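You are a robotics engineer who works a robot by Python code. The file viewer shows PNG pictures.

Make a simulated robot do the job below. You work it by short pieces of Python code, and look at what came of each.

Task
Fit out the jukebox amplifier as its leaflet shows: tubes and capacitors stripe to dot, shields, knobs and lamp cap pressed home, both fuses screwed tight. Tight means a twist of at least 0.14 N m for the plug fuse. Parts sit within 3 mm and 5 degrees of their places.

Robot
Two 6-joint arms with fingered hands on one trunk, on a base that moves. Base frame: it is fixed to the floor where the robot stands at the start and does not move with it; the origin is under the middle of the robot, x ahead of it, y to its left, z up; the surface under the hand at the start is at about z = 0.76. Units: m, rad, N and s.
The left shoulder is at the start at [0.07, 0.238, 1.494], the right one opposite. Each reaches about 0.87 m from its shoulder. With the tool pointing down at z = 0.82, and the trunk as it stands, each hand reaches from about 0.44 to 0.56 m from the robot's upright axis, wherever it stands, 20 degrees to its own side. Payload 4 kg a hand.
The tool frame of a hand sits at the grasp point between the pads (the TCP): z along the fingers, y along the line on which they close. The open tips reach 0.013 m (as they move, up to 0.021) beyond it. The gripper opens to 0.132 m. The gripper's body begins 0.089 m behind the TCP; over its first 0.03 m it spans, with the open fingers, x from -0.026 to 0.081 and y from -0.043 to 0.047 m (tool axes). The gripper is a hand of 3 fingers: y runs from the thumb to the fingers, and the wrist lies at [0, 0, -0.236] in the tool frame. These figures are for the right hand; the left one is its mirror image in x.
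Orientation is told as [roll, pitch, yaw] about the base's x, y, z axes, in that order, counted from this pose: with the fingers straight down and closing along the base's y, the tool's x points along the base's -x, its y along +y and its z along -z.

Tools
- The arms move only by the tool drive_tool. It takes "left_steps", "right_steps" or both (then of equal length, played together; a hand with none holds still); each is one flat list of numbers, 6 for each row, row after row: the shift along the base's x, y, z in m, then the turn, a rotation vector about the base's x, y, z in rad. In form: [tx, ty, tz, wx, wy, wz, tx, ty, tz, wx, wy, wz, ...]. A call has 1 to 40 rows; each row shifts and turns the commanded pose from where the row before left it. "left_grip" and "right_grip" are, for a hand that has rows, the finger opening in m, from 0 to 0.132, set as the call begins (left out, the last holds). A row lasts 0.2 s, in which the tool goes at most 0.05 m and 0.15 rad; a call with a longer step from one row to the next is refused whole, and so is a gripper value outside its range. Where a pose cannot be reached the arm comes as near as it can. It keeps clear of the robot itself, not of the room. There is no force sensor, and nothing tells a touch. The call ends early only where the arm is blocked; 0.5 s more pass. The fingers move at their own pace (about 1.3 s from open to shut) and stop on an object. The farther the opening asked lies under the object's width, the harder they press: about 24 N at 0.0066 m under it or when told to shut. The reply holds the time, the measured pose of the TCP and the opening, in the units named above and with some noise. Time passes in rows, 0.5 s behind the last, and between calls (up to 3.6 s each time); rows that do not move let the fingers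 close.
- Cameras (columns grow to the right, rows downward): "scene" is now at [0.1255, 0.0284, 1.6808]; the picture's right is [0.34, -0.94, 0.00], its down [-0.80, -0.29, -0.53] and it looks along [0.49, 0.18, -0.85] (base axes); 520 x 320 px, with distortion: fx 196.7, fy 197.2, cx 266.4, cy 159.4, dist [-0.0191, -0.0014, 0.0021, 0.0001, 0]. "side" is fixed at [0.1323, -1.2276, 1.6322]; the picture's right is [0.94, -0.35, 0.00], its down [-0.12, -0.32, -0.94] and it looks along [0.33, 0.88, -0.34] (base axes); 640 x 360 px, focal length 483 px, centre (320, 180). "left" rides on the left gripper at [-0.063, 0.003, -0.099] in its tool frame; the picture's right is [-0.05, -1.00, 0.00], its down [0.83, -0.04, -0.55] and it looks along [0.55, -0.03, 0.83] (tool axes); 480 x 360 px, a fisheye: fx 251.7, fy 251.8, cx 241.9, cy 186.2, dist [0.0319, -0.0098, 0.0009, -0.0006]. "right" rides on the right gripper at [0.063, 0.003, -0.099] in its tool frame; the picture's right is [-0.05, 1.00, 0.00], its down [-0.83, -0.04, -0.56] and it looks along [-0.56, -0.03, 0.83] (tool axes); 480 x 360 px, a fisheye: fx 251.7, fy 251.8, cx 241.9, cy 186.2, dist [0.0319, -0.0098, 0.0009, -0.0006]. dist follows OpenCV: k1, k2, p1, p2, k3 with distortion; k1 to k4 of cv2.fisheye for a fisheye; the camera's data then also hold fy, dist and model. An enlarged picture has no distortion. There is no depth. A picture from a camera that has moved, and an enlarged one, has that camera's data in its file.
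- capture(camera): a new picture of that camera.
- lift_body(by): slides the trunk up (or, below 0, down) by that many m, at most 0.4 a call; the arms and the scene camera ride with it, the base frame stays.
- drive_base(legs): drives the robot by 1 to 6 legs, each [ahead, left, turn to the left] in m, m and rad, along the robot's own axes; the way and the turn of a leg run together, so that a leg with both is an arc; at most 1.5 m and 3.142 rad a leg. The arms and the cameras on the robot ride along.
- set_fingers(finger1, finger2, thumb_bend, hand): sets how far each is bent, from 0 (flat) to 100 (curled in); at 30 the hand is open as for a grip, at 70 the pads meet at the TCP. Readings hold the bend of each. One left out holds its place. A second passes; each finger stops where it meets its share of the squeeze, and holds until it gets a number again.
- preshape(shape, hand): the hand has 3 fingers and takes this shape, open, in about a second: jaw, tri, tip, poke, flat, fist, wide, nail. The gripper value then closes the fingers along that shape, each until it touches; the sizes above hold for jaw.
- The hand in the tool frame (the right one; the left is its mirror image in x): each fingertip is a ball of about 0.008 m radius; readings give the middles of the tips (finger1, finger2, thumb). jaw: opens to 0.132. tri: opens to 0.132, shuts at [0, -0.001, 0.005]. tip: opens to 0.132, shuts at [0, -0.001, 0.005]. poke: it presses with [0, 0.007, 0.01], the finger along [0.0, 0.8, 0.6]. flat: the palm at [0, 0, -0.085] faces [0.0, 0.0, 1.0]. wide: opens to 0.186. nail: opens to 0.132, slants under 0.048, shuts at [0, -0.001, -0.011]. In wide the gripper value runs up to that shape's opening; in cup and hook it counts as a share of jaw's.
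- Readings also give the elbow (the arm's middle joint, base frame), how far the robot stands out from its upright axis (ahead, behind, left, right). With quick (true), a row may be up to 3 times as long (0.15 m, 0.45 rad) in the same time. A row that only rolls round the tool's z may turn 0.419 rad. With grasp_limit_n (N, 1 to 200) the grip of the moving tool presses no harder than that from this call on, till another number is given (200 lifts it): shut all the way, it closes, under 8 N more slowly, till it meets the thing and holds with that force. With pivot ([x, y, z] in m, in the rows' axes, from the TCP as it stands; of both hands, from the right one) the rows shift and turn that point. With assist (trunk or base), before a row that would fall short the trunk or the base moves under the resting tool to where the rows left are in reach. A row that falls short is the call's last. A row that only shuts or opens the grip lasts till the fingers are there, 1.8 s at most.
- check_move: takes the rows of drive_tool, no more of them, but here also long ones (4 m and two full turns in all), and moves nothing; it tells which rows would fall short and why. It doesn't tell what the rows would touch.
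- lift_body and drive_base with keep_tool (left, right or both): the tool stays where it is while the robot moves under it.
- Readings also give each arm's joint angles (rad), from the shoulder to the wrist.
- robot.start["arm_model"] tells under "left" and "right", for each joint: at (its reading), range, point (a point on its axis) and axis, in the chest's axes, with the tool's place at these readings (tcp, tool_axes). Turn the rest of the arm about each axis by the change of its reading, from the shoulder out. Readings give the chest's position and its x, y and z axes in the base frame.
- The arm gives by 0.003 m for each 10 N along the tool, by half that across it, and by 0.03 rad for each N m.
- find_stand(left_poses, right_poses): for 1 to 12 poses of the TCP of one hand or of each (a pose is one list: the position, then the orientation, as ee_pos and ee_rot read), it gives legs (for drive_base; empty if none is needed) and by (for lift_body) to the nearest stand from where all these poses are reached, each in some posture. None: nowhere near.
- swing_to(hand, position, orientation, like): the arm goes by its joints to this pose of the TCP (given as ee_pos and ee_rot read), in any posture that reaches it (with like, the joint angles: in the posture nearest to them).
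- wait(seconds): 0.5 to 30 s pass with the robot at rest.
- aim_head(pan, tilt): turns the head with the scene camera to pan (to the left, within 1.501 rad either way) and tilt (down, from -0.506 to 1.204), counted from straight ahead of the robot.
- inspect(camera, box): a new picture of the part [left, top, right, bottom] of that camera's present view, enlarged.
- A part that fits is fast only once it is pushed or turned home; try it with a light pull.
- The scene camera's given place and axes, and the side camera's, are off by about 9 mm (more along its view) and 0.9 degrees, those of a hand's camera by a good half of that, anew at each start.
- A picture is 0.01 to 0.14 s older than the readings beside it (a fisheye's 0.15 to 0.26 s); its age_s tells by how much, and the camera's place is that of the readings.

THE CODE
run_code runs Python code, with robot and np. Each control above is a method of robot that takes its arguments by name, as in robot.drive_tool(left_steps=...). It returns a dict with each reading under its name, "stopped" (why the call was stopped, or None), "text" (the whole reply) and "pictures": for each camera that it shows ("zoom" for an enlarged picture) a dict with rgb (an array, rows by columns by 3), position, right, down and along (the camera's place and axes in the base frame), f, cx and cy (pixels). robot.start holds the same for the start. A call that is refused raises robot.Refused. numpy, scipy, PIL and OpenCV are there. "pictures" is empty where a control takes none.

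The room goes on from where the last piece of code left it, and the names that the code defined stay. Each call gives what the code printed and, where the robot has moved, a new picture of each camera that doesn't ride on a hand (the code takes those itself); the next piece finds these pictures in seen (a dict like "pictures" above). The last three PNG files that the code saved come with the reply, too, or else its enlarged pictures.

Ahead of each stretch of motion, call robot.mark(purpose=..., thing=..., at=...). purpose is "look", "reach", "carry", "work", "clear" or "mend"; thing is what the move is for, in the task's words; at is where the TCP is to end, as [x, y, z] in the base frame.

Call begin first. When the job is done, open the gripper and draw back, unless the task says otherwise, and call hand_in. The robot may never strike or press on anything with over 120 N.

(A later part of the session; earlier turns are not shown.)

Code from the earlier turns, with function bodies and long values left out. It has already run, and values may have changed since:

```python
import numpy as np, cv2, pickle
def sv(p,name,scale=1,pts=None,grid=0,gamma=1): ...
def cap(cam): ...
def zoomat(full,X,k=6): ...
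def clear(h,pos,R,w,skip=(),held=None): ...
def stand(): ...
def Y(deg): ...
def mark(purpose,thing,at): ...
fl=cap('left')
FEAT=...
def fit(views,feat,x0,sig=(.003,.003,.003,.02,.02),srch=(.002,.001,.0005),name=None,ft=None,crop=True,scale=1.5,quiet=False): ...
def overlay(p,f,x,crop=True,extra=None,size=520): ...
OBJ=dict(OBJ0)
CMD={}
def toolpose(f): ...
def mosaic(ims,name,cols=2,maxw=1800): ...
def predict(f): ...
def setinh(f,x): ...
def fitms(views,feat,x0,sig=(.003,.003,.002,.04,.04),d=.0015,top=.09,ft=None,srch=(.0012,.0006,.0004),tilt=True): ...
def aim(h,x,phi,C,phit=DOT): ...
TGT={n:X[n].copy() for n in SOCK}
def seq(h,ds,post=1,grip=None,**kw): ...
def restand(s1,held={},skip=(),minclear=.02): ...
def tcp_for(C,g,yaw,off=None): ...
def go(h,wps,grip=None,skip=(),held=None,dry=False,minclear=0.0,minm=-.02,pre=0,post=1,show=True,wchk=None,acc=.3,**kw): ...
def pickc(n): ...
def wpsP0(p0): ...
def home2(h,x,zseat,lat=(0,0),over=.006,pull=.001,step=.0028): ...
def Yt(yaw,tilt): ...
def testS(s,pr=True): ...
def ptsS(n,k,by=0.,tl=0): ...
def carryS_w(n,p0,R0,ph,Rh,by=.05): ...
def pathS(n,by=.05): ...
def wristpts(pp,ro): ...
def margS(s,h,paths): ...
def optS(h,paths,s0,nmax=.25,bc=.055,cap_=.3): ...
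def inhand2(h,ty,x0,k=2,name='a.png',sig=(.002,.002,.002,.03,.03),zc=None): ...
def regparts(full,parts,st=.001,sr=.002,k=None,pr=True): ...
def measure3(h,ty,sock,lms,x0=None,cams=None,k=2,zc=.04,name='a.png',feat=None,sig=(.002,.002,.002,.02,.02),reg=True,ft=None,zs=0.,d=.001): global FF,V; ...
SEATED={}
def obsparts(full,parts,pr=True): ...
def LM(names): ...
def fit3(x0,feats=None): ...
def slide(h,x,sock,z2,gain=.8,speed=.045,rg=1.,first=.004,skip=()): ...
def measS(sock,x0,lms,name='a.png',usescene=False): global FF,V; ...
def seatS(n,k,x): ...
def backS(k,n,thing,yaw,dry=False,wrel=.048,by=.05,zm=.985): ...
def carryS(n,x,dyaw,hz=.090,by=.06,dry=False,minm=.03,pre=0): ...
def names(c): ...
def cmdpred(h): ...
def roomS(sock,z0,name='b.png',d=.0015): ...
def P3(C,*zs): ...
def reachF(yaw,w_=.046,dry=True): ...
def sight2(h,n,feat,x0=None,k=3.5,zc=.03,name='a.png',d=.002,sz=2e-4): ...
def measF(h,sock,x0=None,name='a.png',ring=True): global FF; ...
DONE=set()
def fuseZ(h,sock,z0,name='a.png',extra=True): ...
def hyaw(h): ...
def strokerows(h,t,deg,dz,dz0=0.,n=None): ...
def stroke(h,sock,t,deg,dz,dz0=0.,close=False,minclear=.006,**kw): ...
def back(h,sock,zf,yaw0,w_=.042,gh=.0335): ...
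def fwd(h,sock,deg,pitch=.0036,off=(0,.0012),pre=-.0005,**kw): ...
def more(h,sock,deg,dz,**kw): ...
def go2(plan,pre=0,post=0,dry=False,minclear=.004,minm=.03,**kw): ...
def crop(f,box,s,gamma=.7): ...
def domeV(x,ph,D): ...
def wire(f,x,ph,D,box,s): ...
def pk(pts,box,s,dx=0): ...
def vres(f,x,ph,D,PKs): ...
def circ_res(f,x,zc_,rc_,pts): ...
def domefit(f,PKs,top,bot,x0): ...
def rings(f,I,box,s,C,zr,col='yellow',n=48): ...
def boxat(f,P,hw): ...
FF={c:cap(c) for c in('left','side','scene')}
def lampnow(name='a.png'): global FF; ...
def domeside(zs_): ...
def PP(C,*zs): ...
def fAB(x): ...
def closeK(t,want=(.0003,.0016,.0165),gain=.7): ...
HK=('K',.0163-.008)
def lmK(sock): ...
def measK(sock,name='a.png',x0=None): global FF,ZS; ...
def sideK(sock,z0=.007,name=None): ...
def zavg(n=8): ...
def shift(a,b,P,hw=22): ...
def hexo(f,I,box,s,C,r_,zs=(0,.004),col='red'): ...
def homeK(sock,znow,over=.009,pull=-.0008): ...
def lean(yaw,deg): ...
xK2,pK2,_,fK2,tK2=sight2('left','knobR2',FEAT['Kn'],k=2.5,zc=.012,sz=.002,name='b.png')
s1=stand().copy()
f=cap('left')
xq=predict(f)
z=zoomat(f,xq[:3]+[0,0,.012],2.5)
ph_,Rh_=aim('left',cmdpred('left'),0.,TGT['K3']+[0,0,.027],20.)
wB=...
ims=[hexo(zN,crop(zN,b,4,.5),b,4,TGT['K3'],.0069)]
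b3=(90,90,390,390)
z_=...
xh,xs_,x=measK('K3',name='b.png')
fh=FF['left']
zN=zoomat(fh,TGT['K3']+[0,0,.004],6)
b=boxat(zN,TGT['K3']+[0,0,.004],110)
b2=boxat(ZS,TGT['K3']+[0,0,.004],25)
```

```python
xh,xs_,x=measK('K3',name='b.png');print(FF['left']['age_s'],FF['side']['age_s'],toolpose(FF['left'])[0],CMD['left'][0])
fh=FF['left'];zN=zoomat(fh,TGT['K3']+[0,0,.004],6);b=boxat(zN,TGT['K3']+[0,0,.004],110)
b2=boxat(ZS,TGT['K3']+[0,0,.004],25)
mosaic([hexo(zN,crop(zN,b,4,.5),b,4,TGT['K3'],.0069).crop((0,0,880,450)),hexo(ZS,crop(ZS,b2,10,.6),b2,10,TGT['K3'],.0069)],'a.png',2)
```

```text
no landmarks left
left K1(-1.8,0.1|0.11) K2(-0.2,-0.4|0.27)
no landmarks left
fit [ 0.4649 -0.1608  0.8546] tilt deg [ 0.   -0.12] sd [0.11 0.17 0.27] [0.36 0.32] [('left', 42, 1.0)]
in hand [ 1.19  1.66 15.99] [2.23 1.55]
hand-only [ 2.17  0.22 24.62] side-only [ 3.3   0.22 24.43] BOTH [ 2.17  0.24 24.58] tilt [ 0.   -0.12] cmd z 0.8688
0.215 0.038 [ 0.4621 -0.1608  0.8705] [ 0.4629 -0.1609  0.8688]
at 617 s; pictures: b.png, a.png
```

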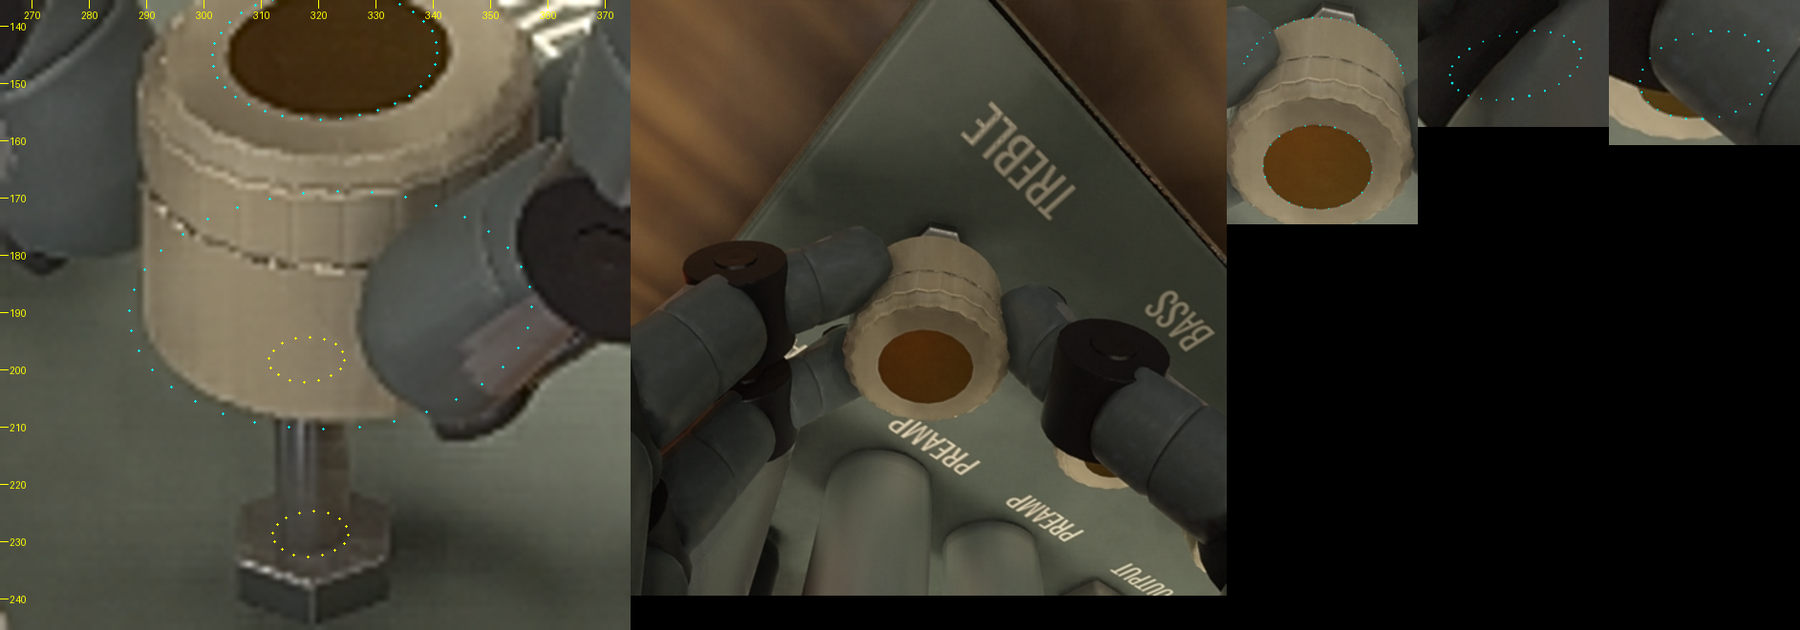

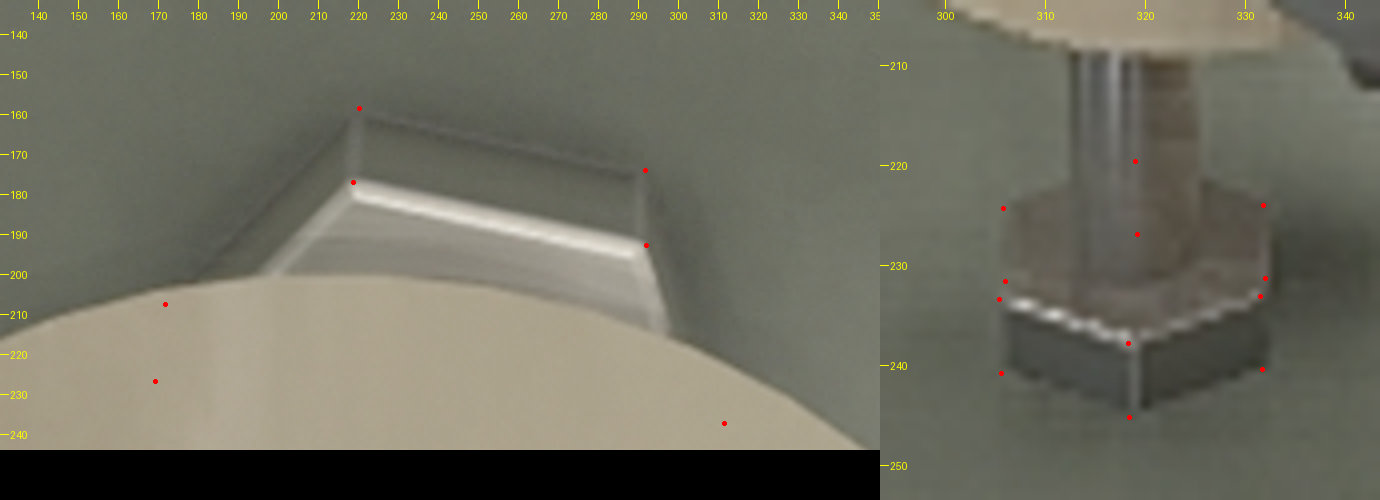

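```python
seq('left',[((-.0023,-.0001,-.001),1)],post=2)
xh,xs_,x=measK('K3',name='b.png')
fh=FF['left'];zN=zoomat(fh,TGT['K3']+[0,0,.004],6);b=boxat(zN,TGT['K3']+[0,0,.004],110)
b2=boxat(ZS,TGT['K3']+[0,0,.004],25)
mosaic([hexo(zN,crop(zN,b,4,.5),b,4,TGT['K3'],.0069).crop((0,0,880,450)),hexo(ZS,crop(ZS,b2,10,.6),b2,10,TGT['K3'],.0069)],'a.png',2)
```

```text
t 618.5 left [ 0.4605 -0.1603  0.8677] [   1.72    2.35 -129.77] w 0.0234 q [-0.57  0.09  0.    1.9   0.03 -1.34  0.77] stand [ 0.1603  0.0188 -1.424   1.4928]
   tips [[-0.0114, 0.017, 0.0039], [0.012, 0.0189, 0.0056], [-0.0003, -0.0185, 0.0032]] [65.0, 63.0, 63.0]
   moved mm [-1.5  0.6 -2.3] err [-0.1  0.7 -0.1] rot [-0.04  0.22  0.16]
 reg left 1 [ 0.69 -0.79 -0.72 -0.25 -0.07 -0.17] rms 0.08
left K1(1.6,0.9|0.12) K2(-0.1,0.1|0.46)
 reg left 1 [ 0.79 -0.85 -0.75 -0.26 -0.08 -0.18] rms 0.08
fit [ 0.4637 -0.161   0.8519] tilt deg [-0.07 -0.1 ] sd [0.11 0.17 0.27] [0.36 0.32] [('left', 42, 1.0)]
in hand [ 1.19  1.65 16.  ] [2.25 1.58]
hand-only [ 0.89  0.02 21.89] side-only [ 1.39  0.03 22.58] BOTH [ 0.81 -0.09 22.17] tilt [-0.07 -0.1 ] cmd z 0.8678
at 619 s; pictures: scene, side, b.png, a.png
```

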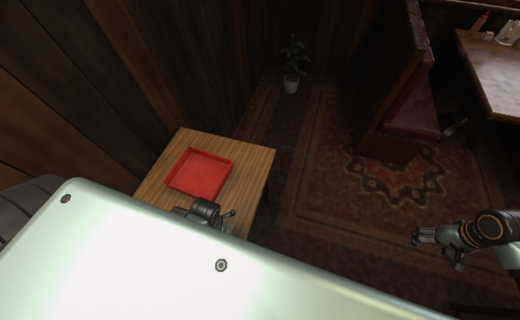

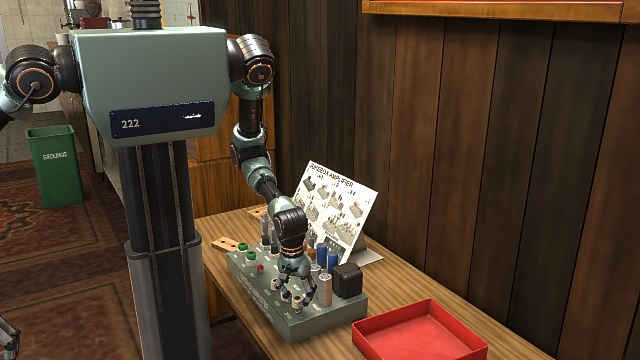

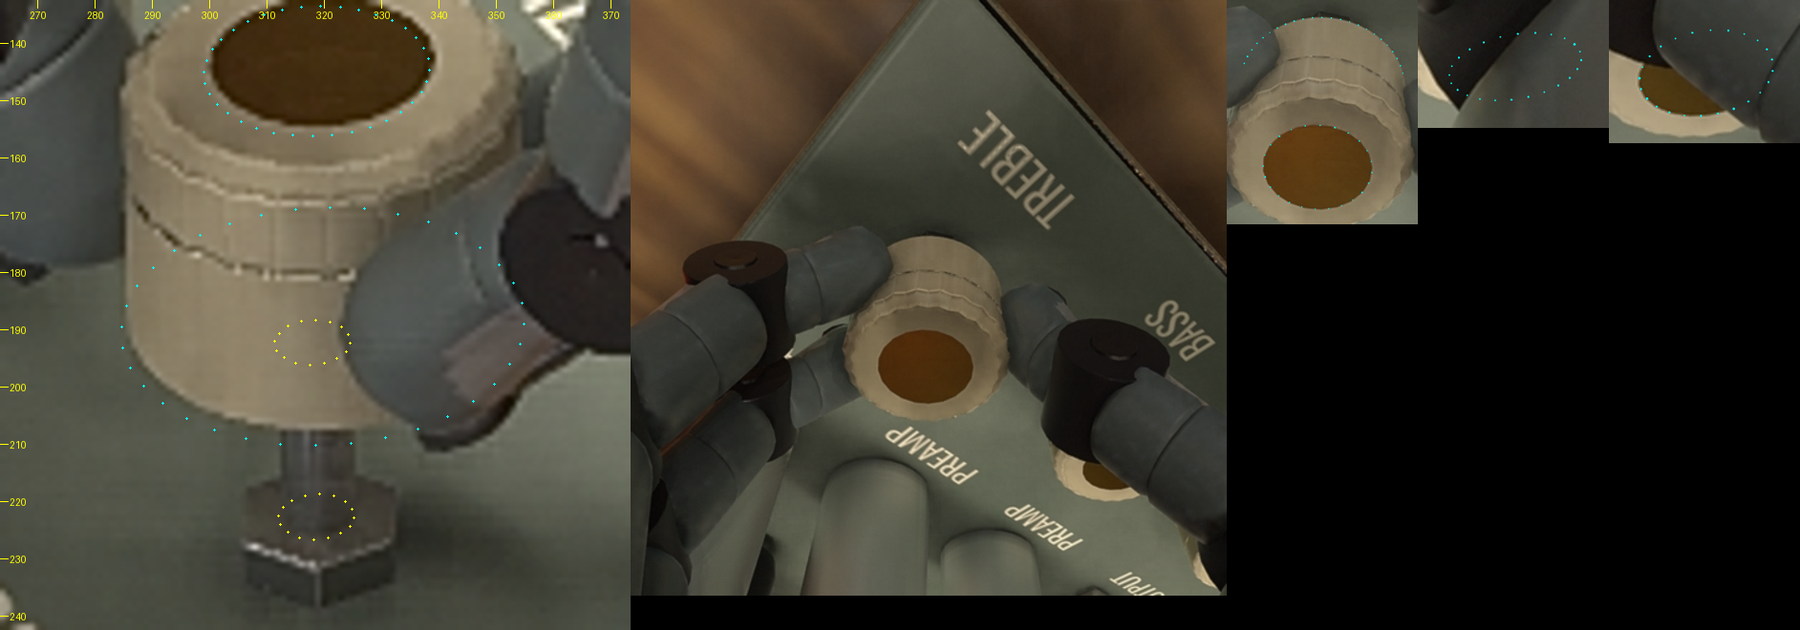

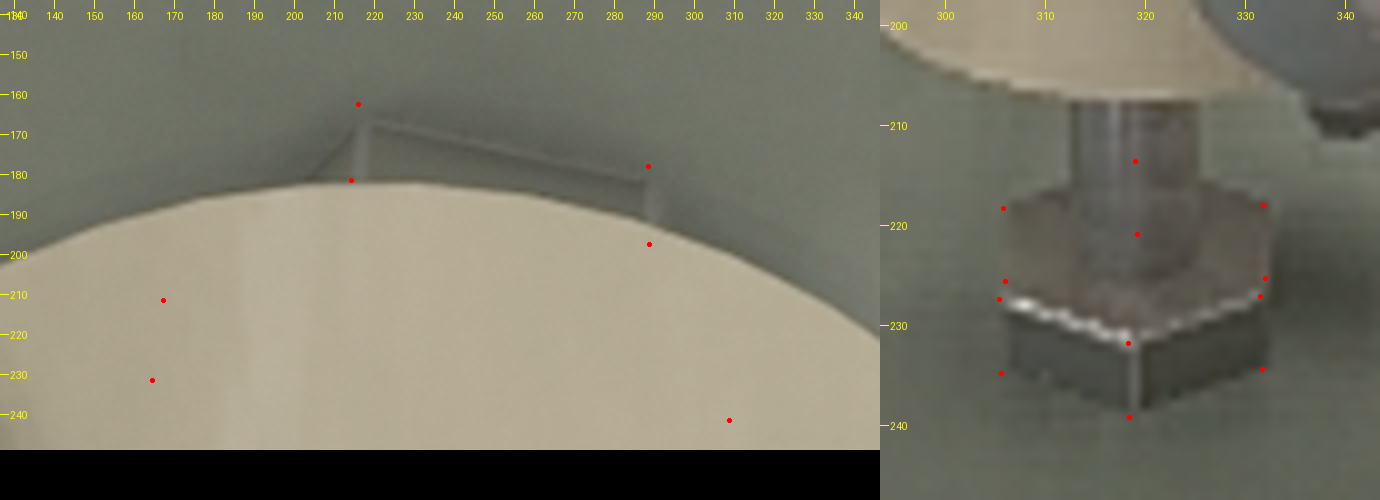

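```python
seq('left',[((-.00055,.0005,-.0002),1),((0,0,-.011),3)],post=1)
xh,xs_,x=measK('K3',name='b.png');xa,I1=sideK('K3',z0=.0115,name='a.png')
zside0=zoomat(FF['side'],TGT['K3']+[0,0,.07],6);zfree0=CMD['left'][0][2]
```

```text
t 619.7 left [ 0.4586 -0.1597  0.8574] [   1.83    2.35 -129.66] w 0.0234 q [-0.56  0.08  0.    1.86  0.02 -1.3   0.77] stand [ 0.1602  0.0188 -1.426   1.4928]
   tips [[-0.0114, 0.017, 0.0039], [0.012, 0.0189, 0.0056], [-0.0003, -0.0185, 0.0032]] [65.0, 63.0, 63.0]
   moved mm [ -1.9   0.6 -10.3] err [-1.5  0.8  0.8] rot [-0.11  0.13  0.27]
 reg left 1 [ 1.71  0.24  0.81  0.18 -0.21 -0.22] rms 0.10
left K1(1.3,-0.1|0.10) K2(0.0,-0.1|0.63)
 reg left 1 [ 1.63  0.26  0.85  0.19 -0.21 -0.21] rms 0.10
fit [ 0.4633 -0.1602  0.8425] tilt deg [-0.17  0.29] sd [0.11 0.17 0.27] [0.36 0.32] [('left', 42, 1.0)]
in hand [ 1.05  1.66 15.9 ] [2.58 1.75]
hand-only [ 0.48  0.75 12.48] side-only [ 0.38  0.74 11.57] BOTH [ 0.7   1.09 11.52] tilt [-0.17  0.29] cmd z 0.8566
K3 side: base at mm [ 0.22 -0.   12.15] score 22.5
at 620 s; pictures: scene, side, b.png, a.png
```

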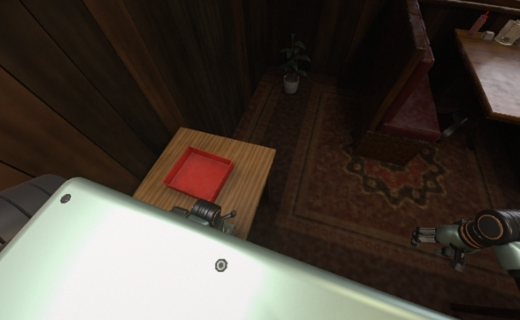

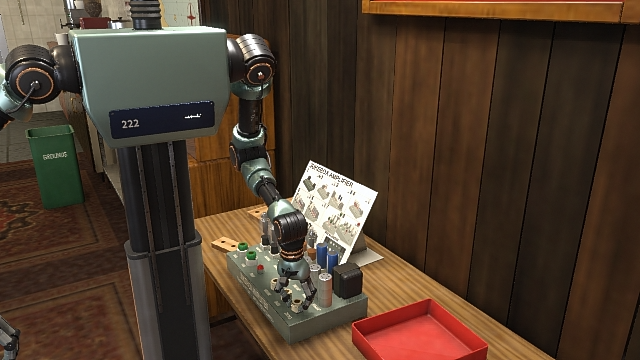

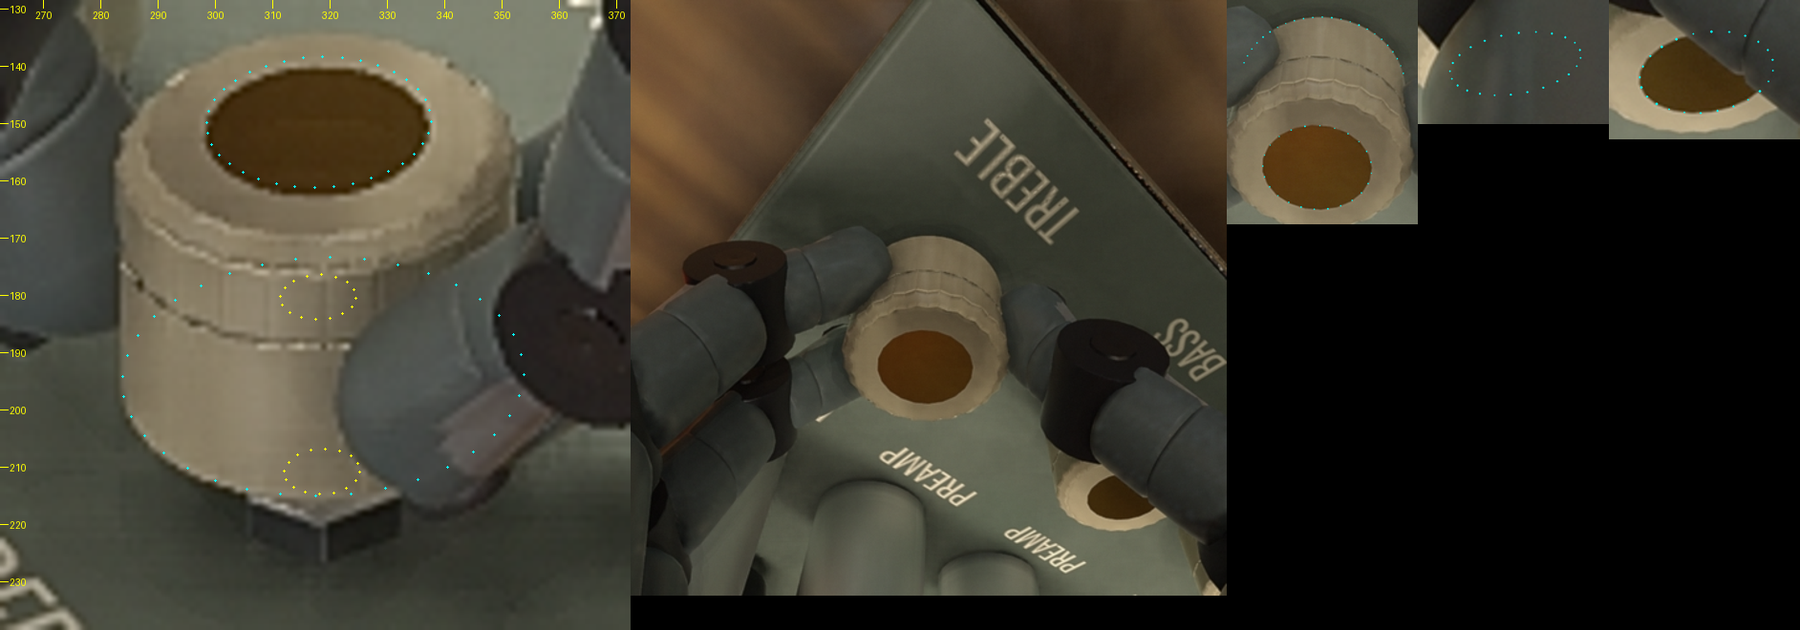

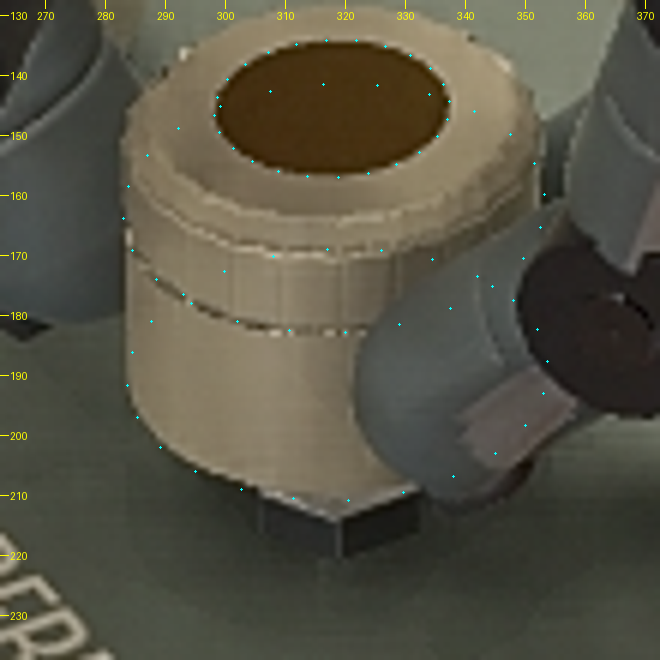

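```python
xc_=homeK('K3',.01215,over=.009,pull=.0004)
```

```text
t 621.8 left [ 0.4596 -0.1606  0.8525] [   1.83    2.23 -129.89] w 0.0234 q [-0.56  0.08  0.    1.85  0.02 -1.29  0.77] stand [ 0.1603  0.0188 -1.426   1.4918]
   tips [[-0.0114, 0.017, 0.0039], [0.012, 0.0189, 0.0056], [-0.0001, -0.0184, 0.0022]] [65.0, 63.0, 63.0]
   moved mm [ 1.  -0.9 -4.9] err [-0.5 -0.1  0.6] rot [-0.2   0.21  0.04]
K3 side: base at mm [ 0.2 -0.   7.6] score 22.7
fit [ 0.4624 -0.161   0.8361] tilt deg [0.04 0.24] sd [0.11 0.17 0.27] [0.36 0.32] [('left', 42, 1.0)]
in hand [ 1.07  1.69 15.32] [2.34 1.95]
palm moved (right, up) mm (np.float64(-0.06), np.float64(-4.91), 0.994) commanded -4.750000000000032
at 622 s; pictures: scene, side, a.png
```

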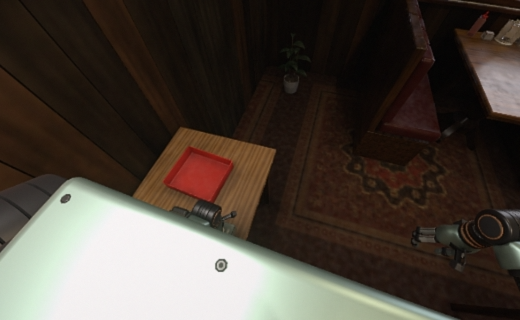

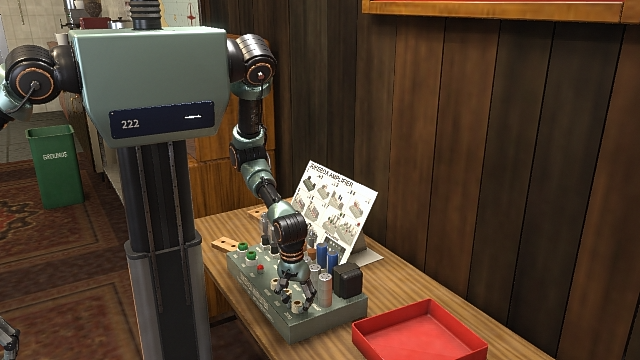

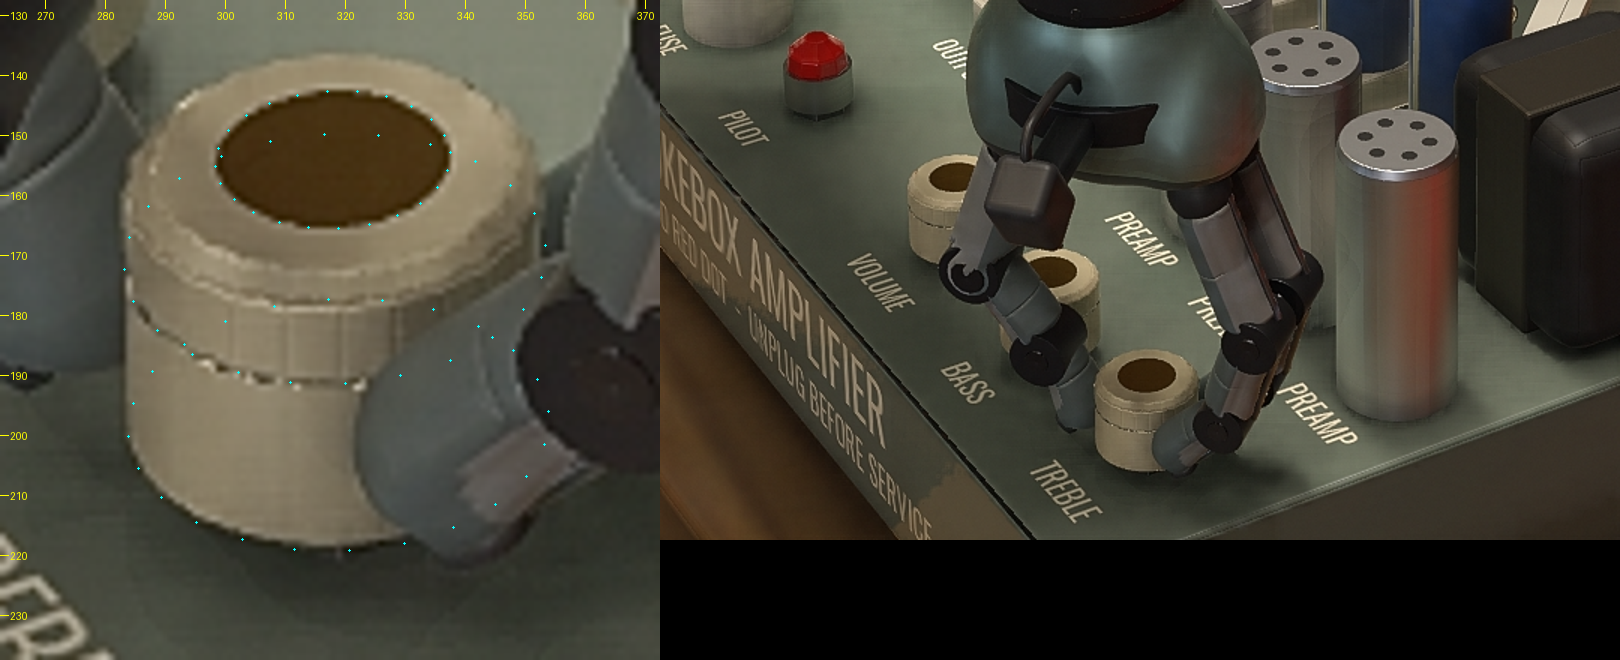

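```python
zs0=zoomat(cap('side'),TGT['K3']+[0,0,.07],6)
mark('work','knob',CMD['left'][0]+[0,0,.003])
seq('left',[((0,0,-.0004),1),((0,0,0),3)],post=0,grip=0.0,grasp_limit_n=1)
xa,I1=sideK('K3');zs1=zoomat(cap('side'),TGT['K3']+[0,0,.07],6);print('palm',shift(zs0,zs1,TGT['K3']+[0,0,.125]))
seq('left',[((0,0,.003),3)],post=1)
xb,I2=sideK('K3');zs2=zoomat(cap('side'),TGT['K3']+[0,0,.07],6);print('palm',shift(zs1,zs2,TGT['K3']+[0,0,.125]))
mosaic([I1,I2],'a.png',2)
```

```text
t 623.1 left [ 0.4596 -0.1605  0.853 ] [   1.78    2.23 -129.72] w 0.0233 q [-0.56  0.08  0.    1.85  0.02 -1.29  0.77] stand [ 0.1603  0.0188 -1.424   1.4922]
   tips [[-0.0123, 0.0187, 0.0041], [0.0121, 0.0208, 0.0054], [0.0005, -0.0199, 0.0049]] [64.0, 62.0, 63.0]
   moved mm [0.  0.1 0.5] err [-0.5  0.   1.5] rot [-0.16  0.25  0.21]
K3 side: base at mm [ 0.17 -0.    7.64] score 22.7
palm (np.float64(-0.06), np.float64(0.45), 0.995)
t 624.0 left [ 0.4604 -0.1606  0.8542] [   1.72    2.35 -129.72] w 0.0221 q [-0.56  0.08  0.    1.85  0.02 -1.3   0.77] stand [ 0.1602  0.0189 -1.424   1.4927]
   tips [[-0.0116, 0.0187, 0.0054], [0.0123, 0.0214, 0.0058], [-0.0004, -0.0212, 0.0043]] [63.0, 62.0, 63.0]
   moved mm [ 0.8 -0.1  1.2] err [ 0.3 -0.1 -0.3] rot [-0.04  0.22  0.22]
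K3 side: base at mm [ 0.18 -0.    7.64] score 22.6
palm (np.float64(0.56), np.float64(0.51), 0.997)
at 624 s; pictures: scene, side, a.png
```

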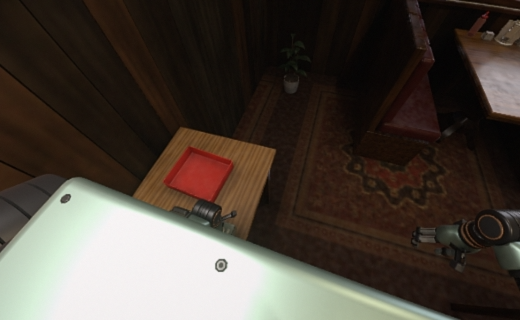

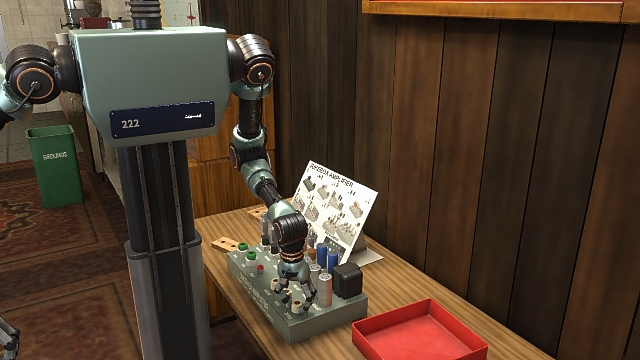

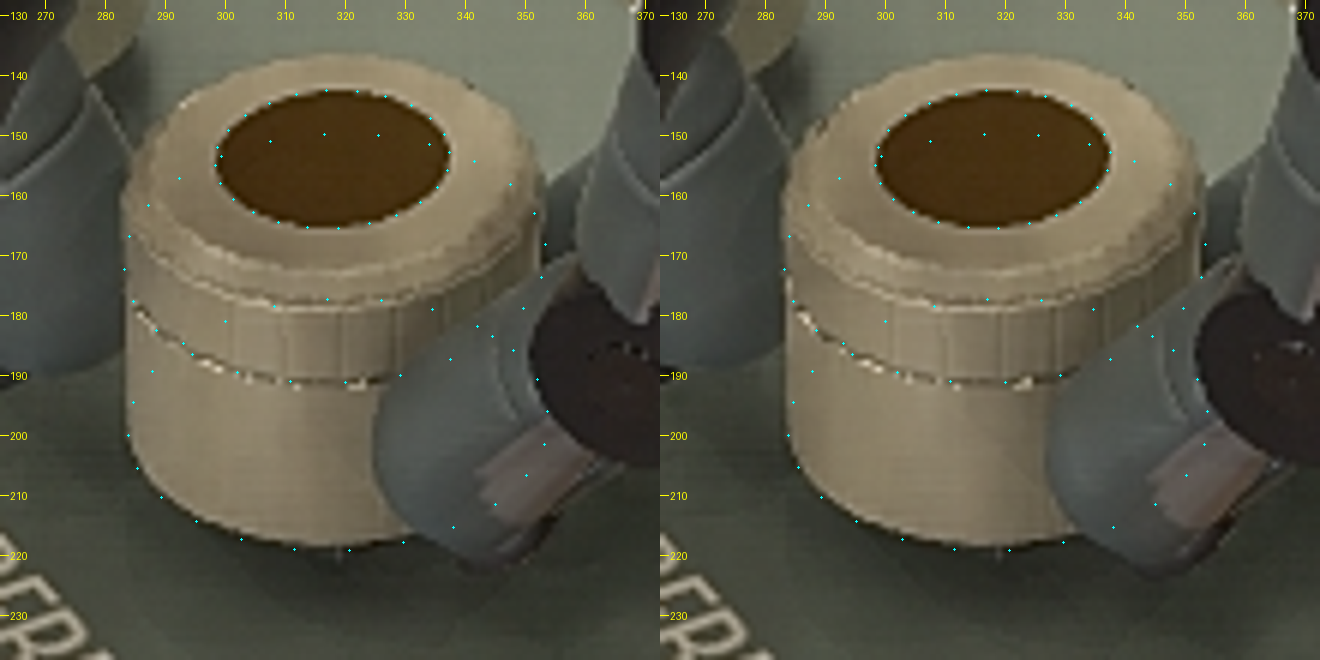

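```python
OBJ.pop('knobR2');SEATED['K3']=TGT['K3']+[.0002,0,.0076];OBJ['iK3']=('K',SEATED['K3']);DONE.add('K3')
p0=CMD['left'][0];mark('clear','knob',p0+[0,0,.045])
seq('left',[((0,0,-.002),1),((0,0,0),1)],post=0,grip=.047,grasp_limit_n=200)
go('left',[(p0+[0,0,.045],Y(-130),.1)],skip=('sK3','iK3','chassis'),minclear=.01,post=1,minm=.05)
fs=cap('side');f=cap('left');ims=[]
ftS=[FEAT['Kn'][0],('c',.0007,.016,'low'),('s',.002,.012,.016,.016)]
for k in('K1','K2','K3'):
    xa,I1=sideK(k);z=zoomat(fs,TGT[k]+[0,0,.016],6)
    xt,_=fit([z],ftS,xa,sig=(.001,.0001,.001,.001,.05),srch=(.0008,.0004),quiet=True);print('   with tilt',((xt[:3]-TGT[k])*1000).round(2),np.degrees(xt[3:]).round(2));ims.append(overlay(z,ftS,xt,size=450))
mosaic(ims+[sv(f,None,1.5)],'a.png',3)
```

```text
t 624.9 left [ 0.4602 -0.159   0.8507] [   1.72    2.35 -129.72] w 0.0351 q [-0.56  0.08  0.    1.84  0.02 -1.29  0.77] stand [ 0.1602  0.0188 -1.424   1.4927]
   tips [[-0.0119, 0.0268, 0.0067], [0.0115, 0.0272, 0.0059], [-0.0007, -0.0281, 0.0049]] [59.0, 58.0, 59.0]
   moved mm [-0.2  1.6 -3.5] err [ 0.1  1.5 -1.8] rot [-0.04  0.22  0.22]
rows 5 margins [0.55 0.23 0.5  2.74 0.6  2.21] clear 18.8 mm iK2 row 0
t 626.4 left [ 0.4608 -0.1603  0.9002] [   0.11    0.06 -129.77] w 0.0467 q [-0.61  0.16  0.    2.02  0.13 -1.4   0.8 ] stand [ 0.1603  0.0188 -1.424   1.4927]
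   tips [[-0.0122, 0.0317, 0.0048], [0.0122, 0.031, 0.0055], [-0.0007, -0.033, 0.0052]] [55.0, 56.0, 56.0]
   err mm [0.7 0.2 0.7] rot deg [-0.03 -0.12  0.23]
K1 side: base at mm [ 0.2  -0.    7.04] score 18.6
   with tilt [ 0.07 -0.    6.99] [-0.   0.3]
K2 side: base at mm [ 0.28 -0.    7.27] score 11.1
   with tilt [ 0.5  -0.    7.27] [-0.   -0.27]
K3 side: base at mm [ 0.17 -0.    7.64] score 22.6
   with tilt [0.01 0.   7.55] [-0.   0.5]
at 626 s; pictures: scene, side, a.png
```

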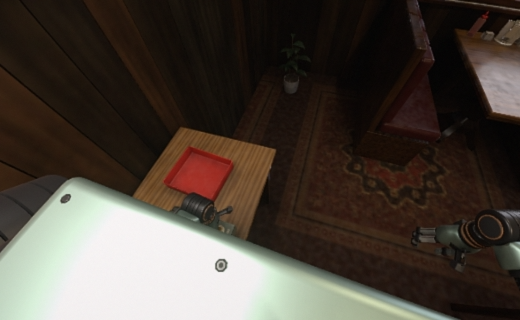

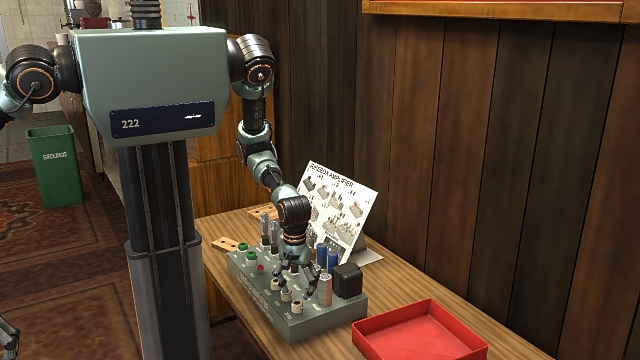

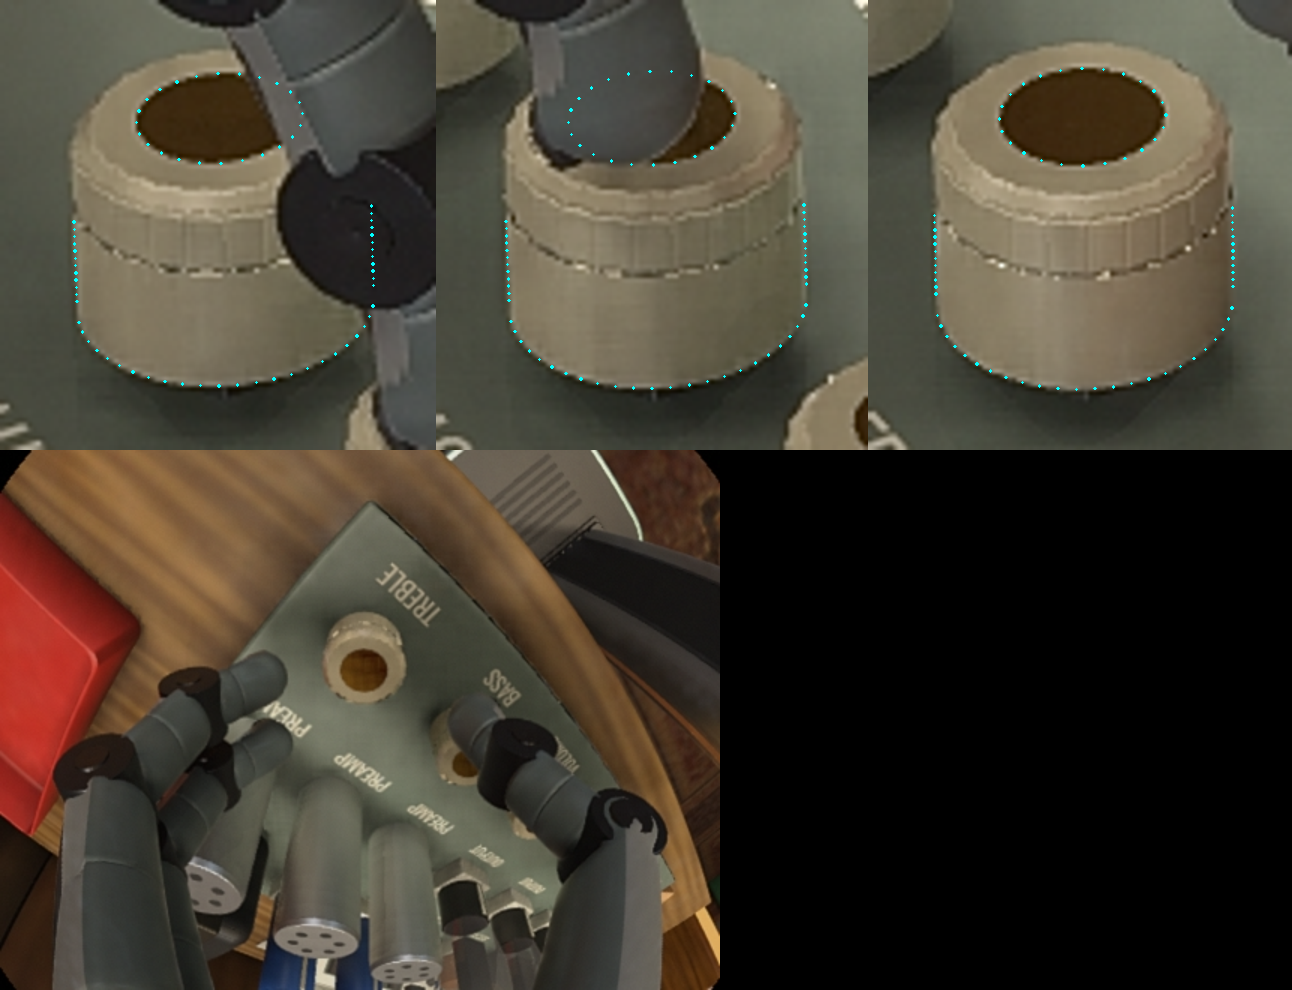

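```python
tg=tcp_for(SEATED['K2'],.0175,-130,(.0002,.001));p0=CMD['left'][0]
mark('mend','knob',tg)
go('left',[(tg+[0,0,.04],None,.15,.012),(tg,None,.07)],skip=('sK2','iK2','chassis'),minclear=.008,post=2,minm=.05)
xK2,pK2,_,fK2,tK2=sight2('left','iK2',FEAT['Kn'],k=2.5,zc=.012,sz=.002,name='b.png')
xa,I1=sideK('K2');zs0=zoomat(cap('side'),TGT['K2']+[0,0,.07],6)
z=zoomat(fK2,xK2[:3]+[0,0,.012],2.5);xh,_=fitms([z],FEAT['Kn'],xK2,sig=(.002,.002,.002,.03,.03),d=.001,top=.024,srch=(.001,.0006,.0004))
import os,glob
fl=sorted(glob.glob('*.png'));print(os.getcwd(),len(fl),fl[:5],fl[-12:]);print({k:((SEATED[k]-TGT[k])*1000).round(2) for k in SEATED})
```

```text
rows 7 margins [0.36 0.29 0.45 2.74 0.6  2.2 ] clear 6.1 mm iK3 row 7
Traceback (most recent call last):
  File "code290", line 3, in <module>
    go('left',[(tg+[0,0,.04],None,.15,.012),(tg,None,.07)],skip=('sK2','iK2','chassis'),minclear=.008,post=2,minm=.05)
    ~~^^^^^^^^^^^^^^^^^^^^^^^^^^^^^^^^^^^^^^^^^^^^^^^^^^^^^^^^^^^^^^^^^^^^^^^^^^^^^^^^^^^^^^^^^^^^^^^^^^^^^^^^^^^^^^^^
  File "code94", line 18, in go
    assert c>=minclear and m>=minm and ok,'vet failed'
           ^^^^^^^^^^^^^^^^^^^^^^^^^^^^^^
AssertionError: vet failed
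at 626 s; pictures: scene, side
```

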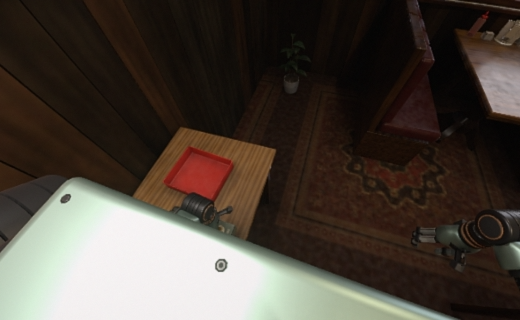

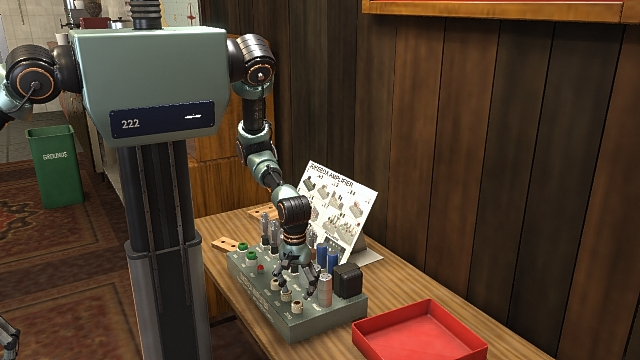

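```python
res=[]
for yaw in range(-134,-113,2):
    c=clear('left',tcp_for(SEATED['K2'],.0175,yaw,(.0002,.001)),Y(yaw),.042,('sK2','iK2','chassis'));res.append((c[0],yaw));print(yaw,round(c[0]*1000,1),c[1],end='; ')
yawK=max(res)[1];tg=tcp_for(SEATED['K2'],.0175,yawK,(.0002,.001))
mark('mend','knob',tg)
go('left',[(tg+[0,0,.04],Y(yawK),.15,.012),(tg,None,.07)],grip=.042,skip=('sK2','iK2','chassis'),minclear=.008,post=2,minm=.05)
xK2,pK2,_,fK2,tK2=sight2('left','iK2',FEAT['Kn'],k=2.5,zc=.012,sz=.002,name='b.png')
xa,I1=sideK('K2');zs0=zoomat(cap('side'),TGT['K2']+[0,0,.07],6)
z=zoomat(fK2,xK2[:3]+[0,0,.012],2.5);xh,_=fitms([z],FEAT['Kn'],xK2,sig=(.002,.002,.002,.03,.03),d=.001,top=.024,srch=(.001,.0006,.0004))
import os,glob
fl=sorted(glob.glob('*.png'));print(os.getcwd(),len(fl),fl[:5],fl[-12:]);print({k:((SEATED[k]-TGT[k])*1000).round(2) for k in SEATED})
```

```text
-134 4.9 iK3; -132 5.8 iK3; -130 6.8 iK3; -128 7.8 iK3; -126 8.8 iK3; -124 9.9 iK3; -122 10.1 iS2; -120 8.8 iS2; -118 7.6 iS2; -116 6.5 iS2; -114 5.5 iS2; rows 7 margins [0.36 0.29 0.45 2.74 0.6  2.06] clear 10.1 mm iS2 row 5
t 628.3 left [ 0.4508 -0.0955  0.8541] [  -0.23   -0.17 -121.7 ] w 0.0409 q [-0.75  0.14  0.    1.92  0.12 -1.17  0.92] stand [ 0.1603  0.0188 -1.424   1.4928]
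   tips [[-0.0117, 0.0294, 0.0068], [0.0118, 0.0294, 0.005], [0.0009, -0.0292, 0.0045]] [57.0, 58.0, 58.0]
   err mm [ 0.6  1.2 -0.5] rot deg [-0.03  0.29  0.3 ]
fit [ 0.4509 -0.0982  0.8382] tilt deg [0. 0.] sd [0.06 0.09 0.2 ] [0.01 0.01] [('left', 72, 0.96)]
part in tool [-1.61  1.3  16.77] tool [ 0.4508 -0.0962  0.855 ] cmd [ 0.4502 -0.0967  0.8546]
K2 side: base at mm [ 0.49 -0.    7.32] score 22.7
fit [ 0.4509 -0.0982  0.8382] tilt deg [-0.06  0.08] sd [0.07 0.09 0.23] [0.29 0.25] [('left', 72, 0.97)]
/workdir/runs/start0 4 ['a.png', 'b.png', 'c.png', 'grip1.png'] ['a.png', 'b.png', 'c.png', 'grip1.png']
{'S1': array([0. , 0. , 0.6]), 'S2': array([0. , 0. , 0.6]), 'S3': array([0. , 0. , 0.6]), 'K1': array([0., 0., 7.]), 'K2': array([0.4, 0. , 7.1]), 'K3': array([0.2, 0. , 7.6])}
at 628 s; pictures: scene, side, b.png
```

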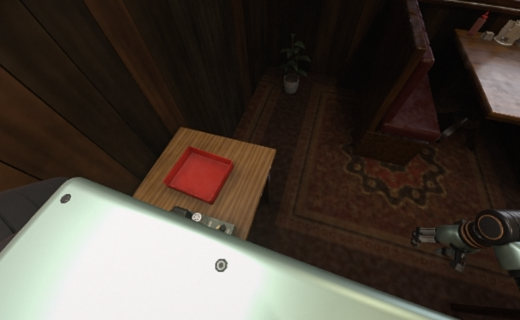

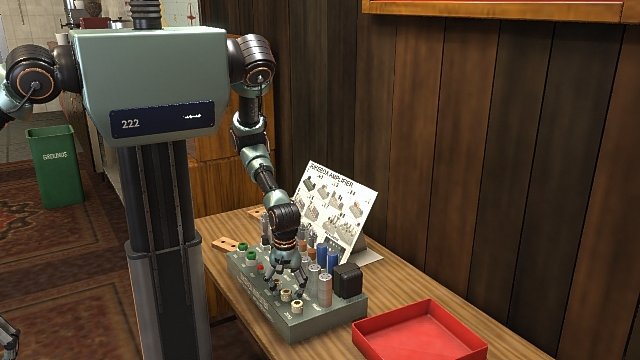

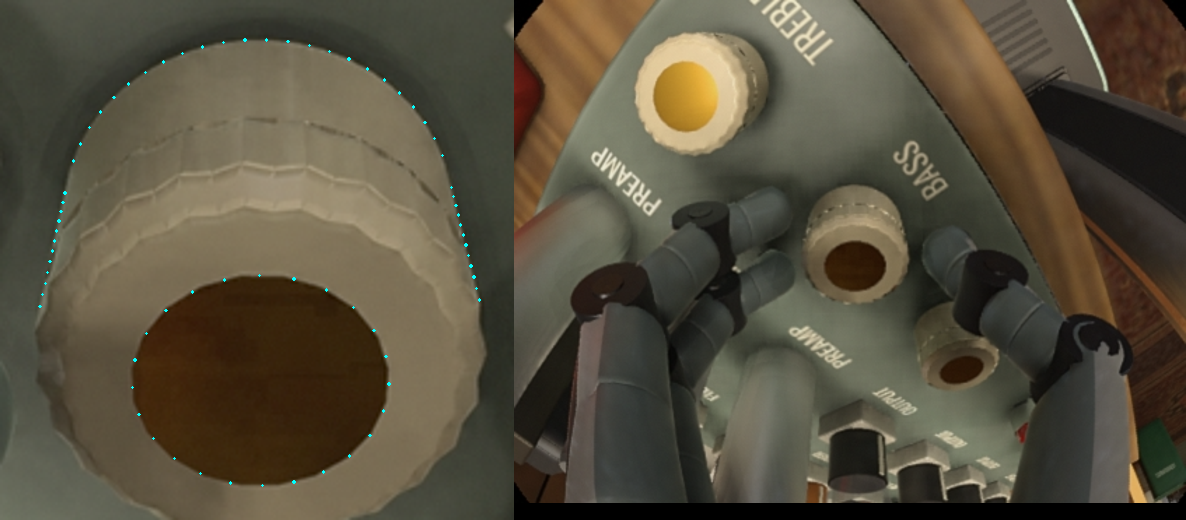

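```python
d=CMD['left'][1]@np.r_[.7*(tK2[:2]-[.0002,.001]),0]
seq('left',[(d,1),((0,0,0),5)],post=0,grip=0.0,grasp_limit_n=2)
xa,I1=sideK('K2');zs1=zoomat(cap('side'),TGT['K2']+[0,0,.07],6);print('palm',shift(zs0,zs1,TGT['K2']+[0,0,.125]))
ims=[I1]
for i in range(2):
    seq('left',[((0,0,.0011),1)],post=1)
    xb,I2=sideK('K2');zs2=zoomat(cap('side'),TGT['K2']+[0,0,.07],6);print('palm',shift(zs1,zs2,TGT['K2']+[0,0,.125]));ims.append(I2)
    if xb[2]-xa[2]>.0005: break
mosaic(ims,'a.png',3)
```

```text
t 629.6 left [ 0.4506 -0.0957  0.8545] [  -0.11   -0.17 -121.7 ] w 0.0245 q [-0.75  0.14  0.    1.92  0.12 -1.17  0.92] stand [ 0.1603  0.0188 -1.424   1.4927]
   tips [[-0.0117, 0.0203, 0.0051], [0.0121, 0.0207, 0.0045], [-0.0001, -0.0223, 0.0042]] [63.0, 63.0, 62.0]
   moved mm [-0.2 -0.2  0.4] err [ 0.9  2.2 -0.1] rot [-0.09  0.19  0.3 ]
K2 side: base at mm [ 0.45 -0.    7.45] score 22.2
palm (np.float64(-0.06), np.float64(0.26), 0.981)
t 630.1 left [ 0.45   -0.0968  0.8557] [  -0.11   -0.17 -121.7 ] w 0.0246 q [-0.75  0.14  0.    1.93  0.12 -1.18  0.92] stand [ 0.1602  0.0188 -1.424   1.4927]
   tips [[-0.0117, 0.0203, 0.0051], [0.0121, 0.0207, 0.0045], [-0.0001, -0.0223, 0.0042]] [63.0, 62.0, 62.0]
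   moved mm [-0.6 -1.1  1.2] err [0.3 1.1 0. ] rot [-0.09  0.19  0.3 ]
K2 side: base at mm [ 0.25 -0.    7.54] score 22.5
palm (np.float64(-0.5), np.float64(0.2), 0.975)
t 630.6 left [ 0.4497 -0.0959  0.8555] [  -0.11   -0.17 -121.7 ] w 0.0246 q [-0.75  0.14  0.    1.93  0.12 -1.18  0.92] stand [ 0.1603  0.0189 -1.424   1.4929]
   tips [[-0.0117, 0.0203, 0.0051], [0.0121, 0.0207, 0.0045], [-0.0001, -0.0223, 0.0042]] [63.0, 62.0, 62.0]
   moved mm [-0.3  0.9 -0.2] err [ 0.   2.  -1.3] rot [-0.09  0.19  0.3 ]
K2 side: base at mm [ 0.53 -0.    9.34] score 22.0
palm (np.float64(-0.31), np.float64(2.1), 0.992)
at 631 s; pictures: scene, side, a.png
```

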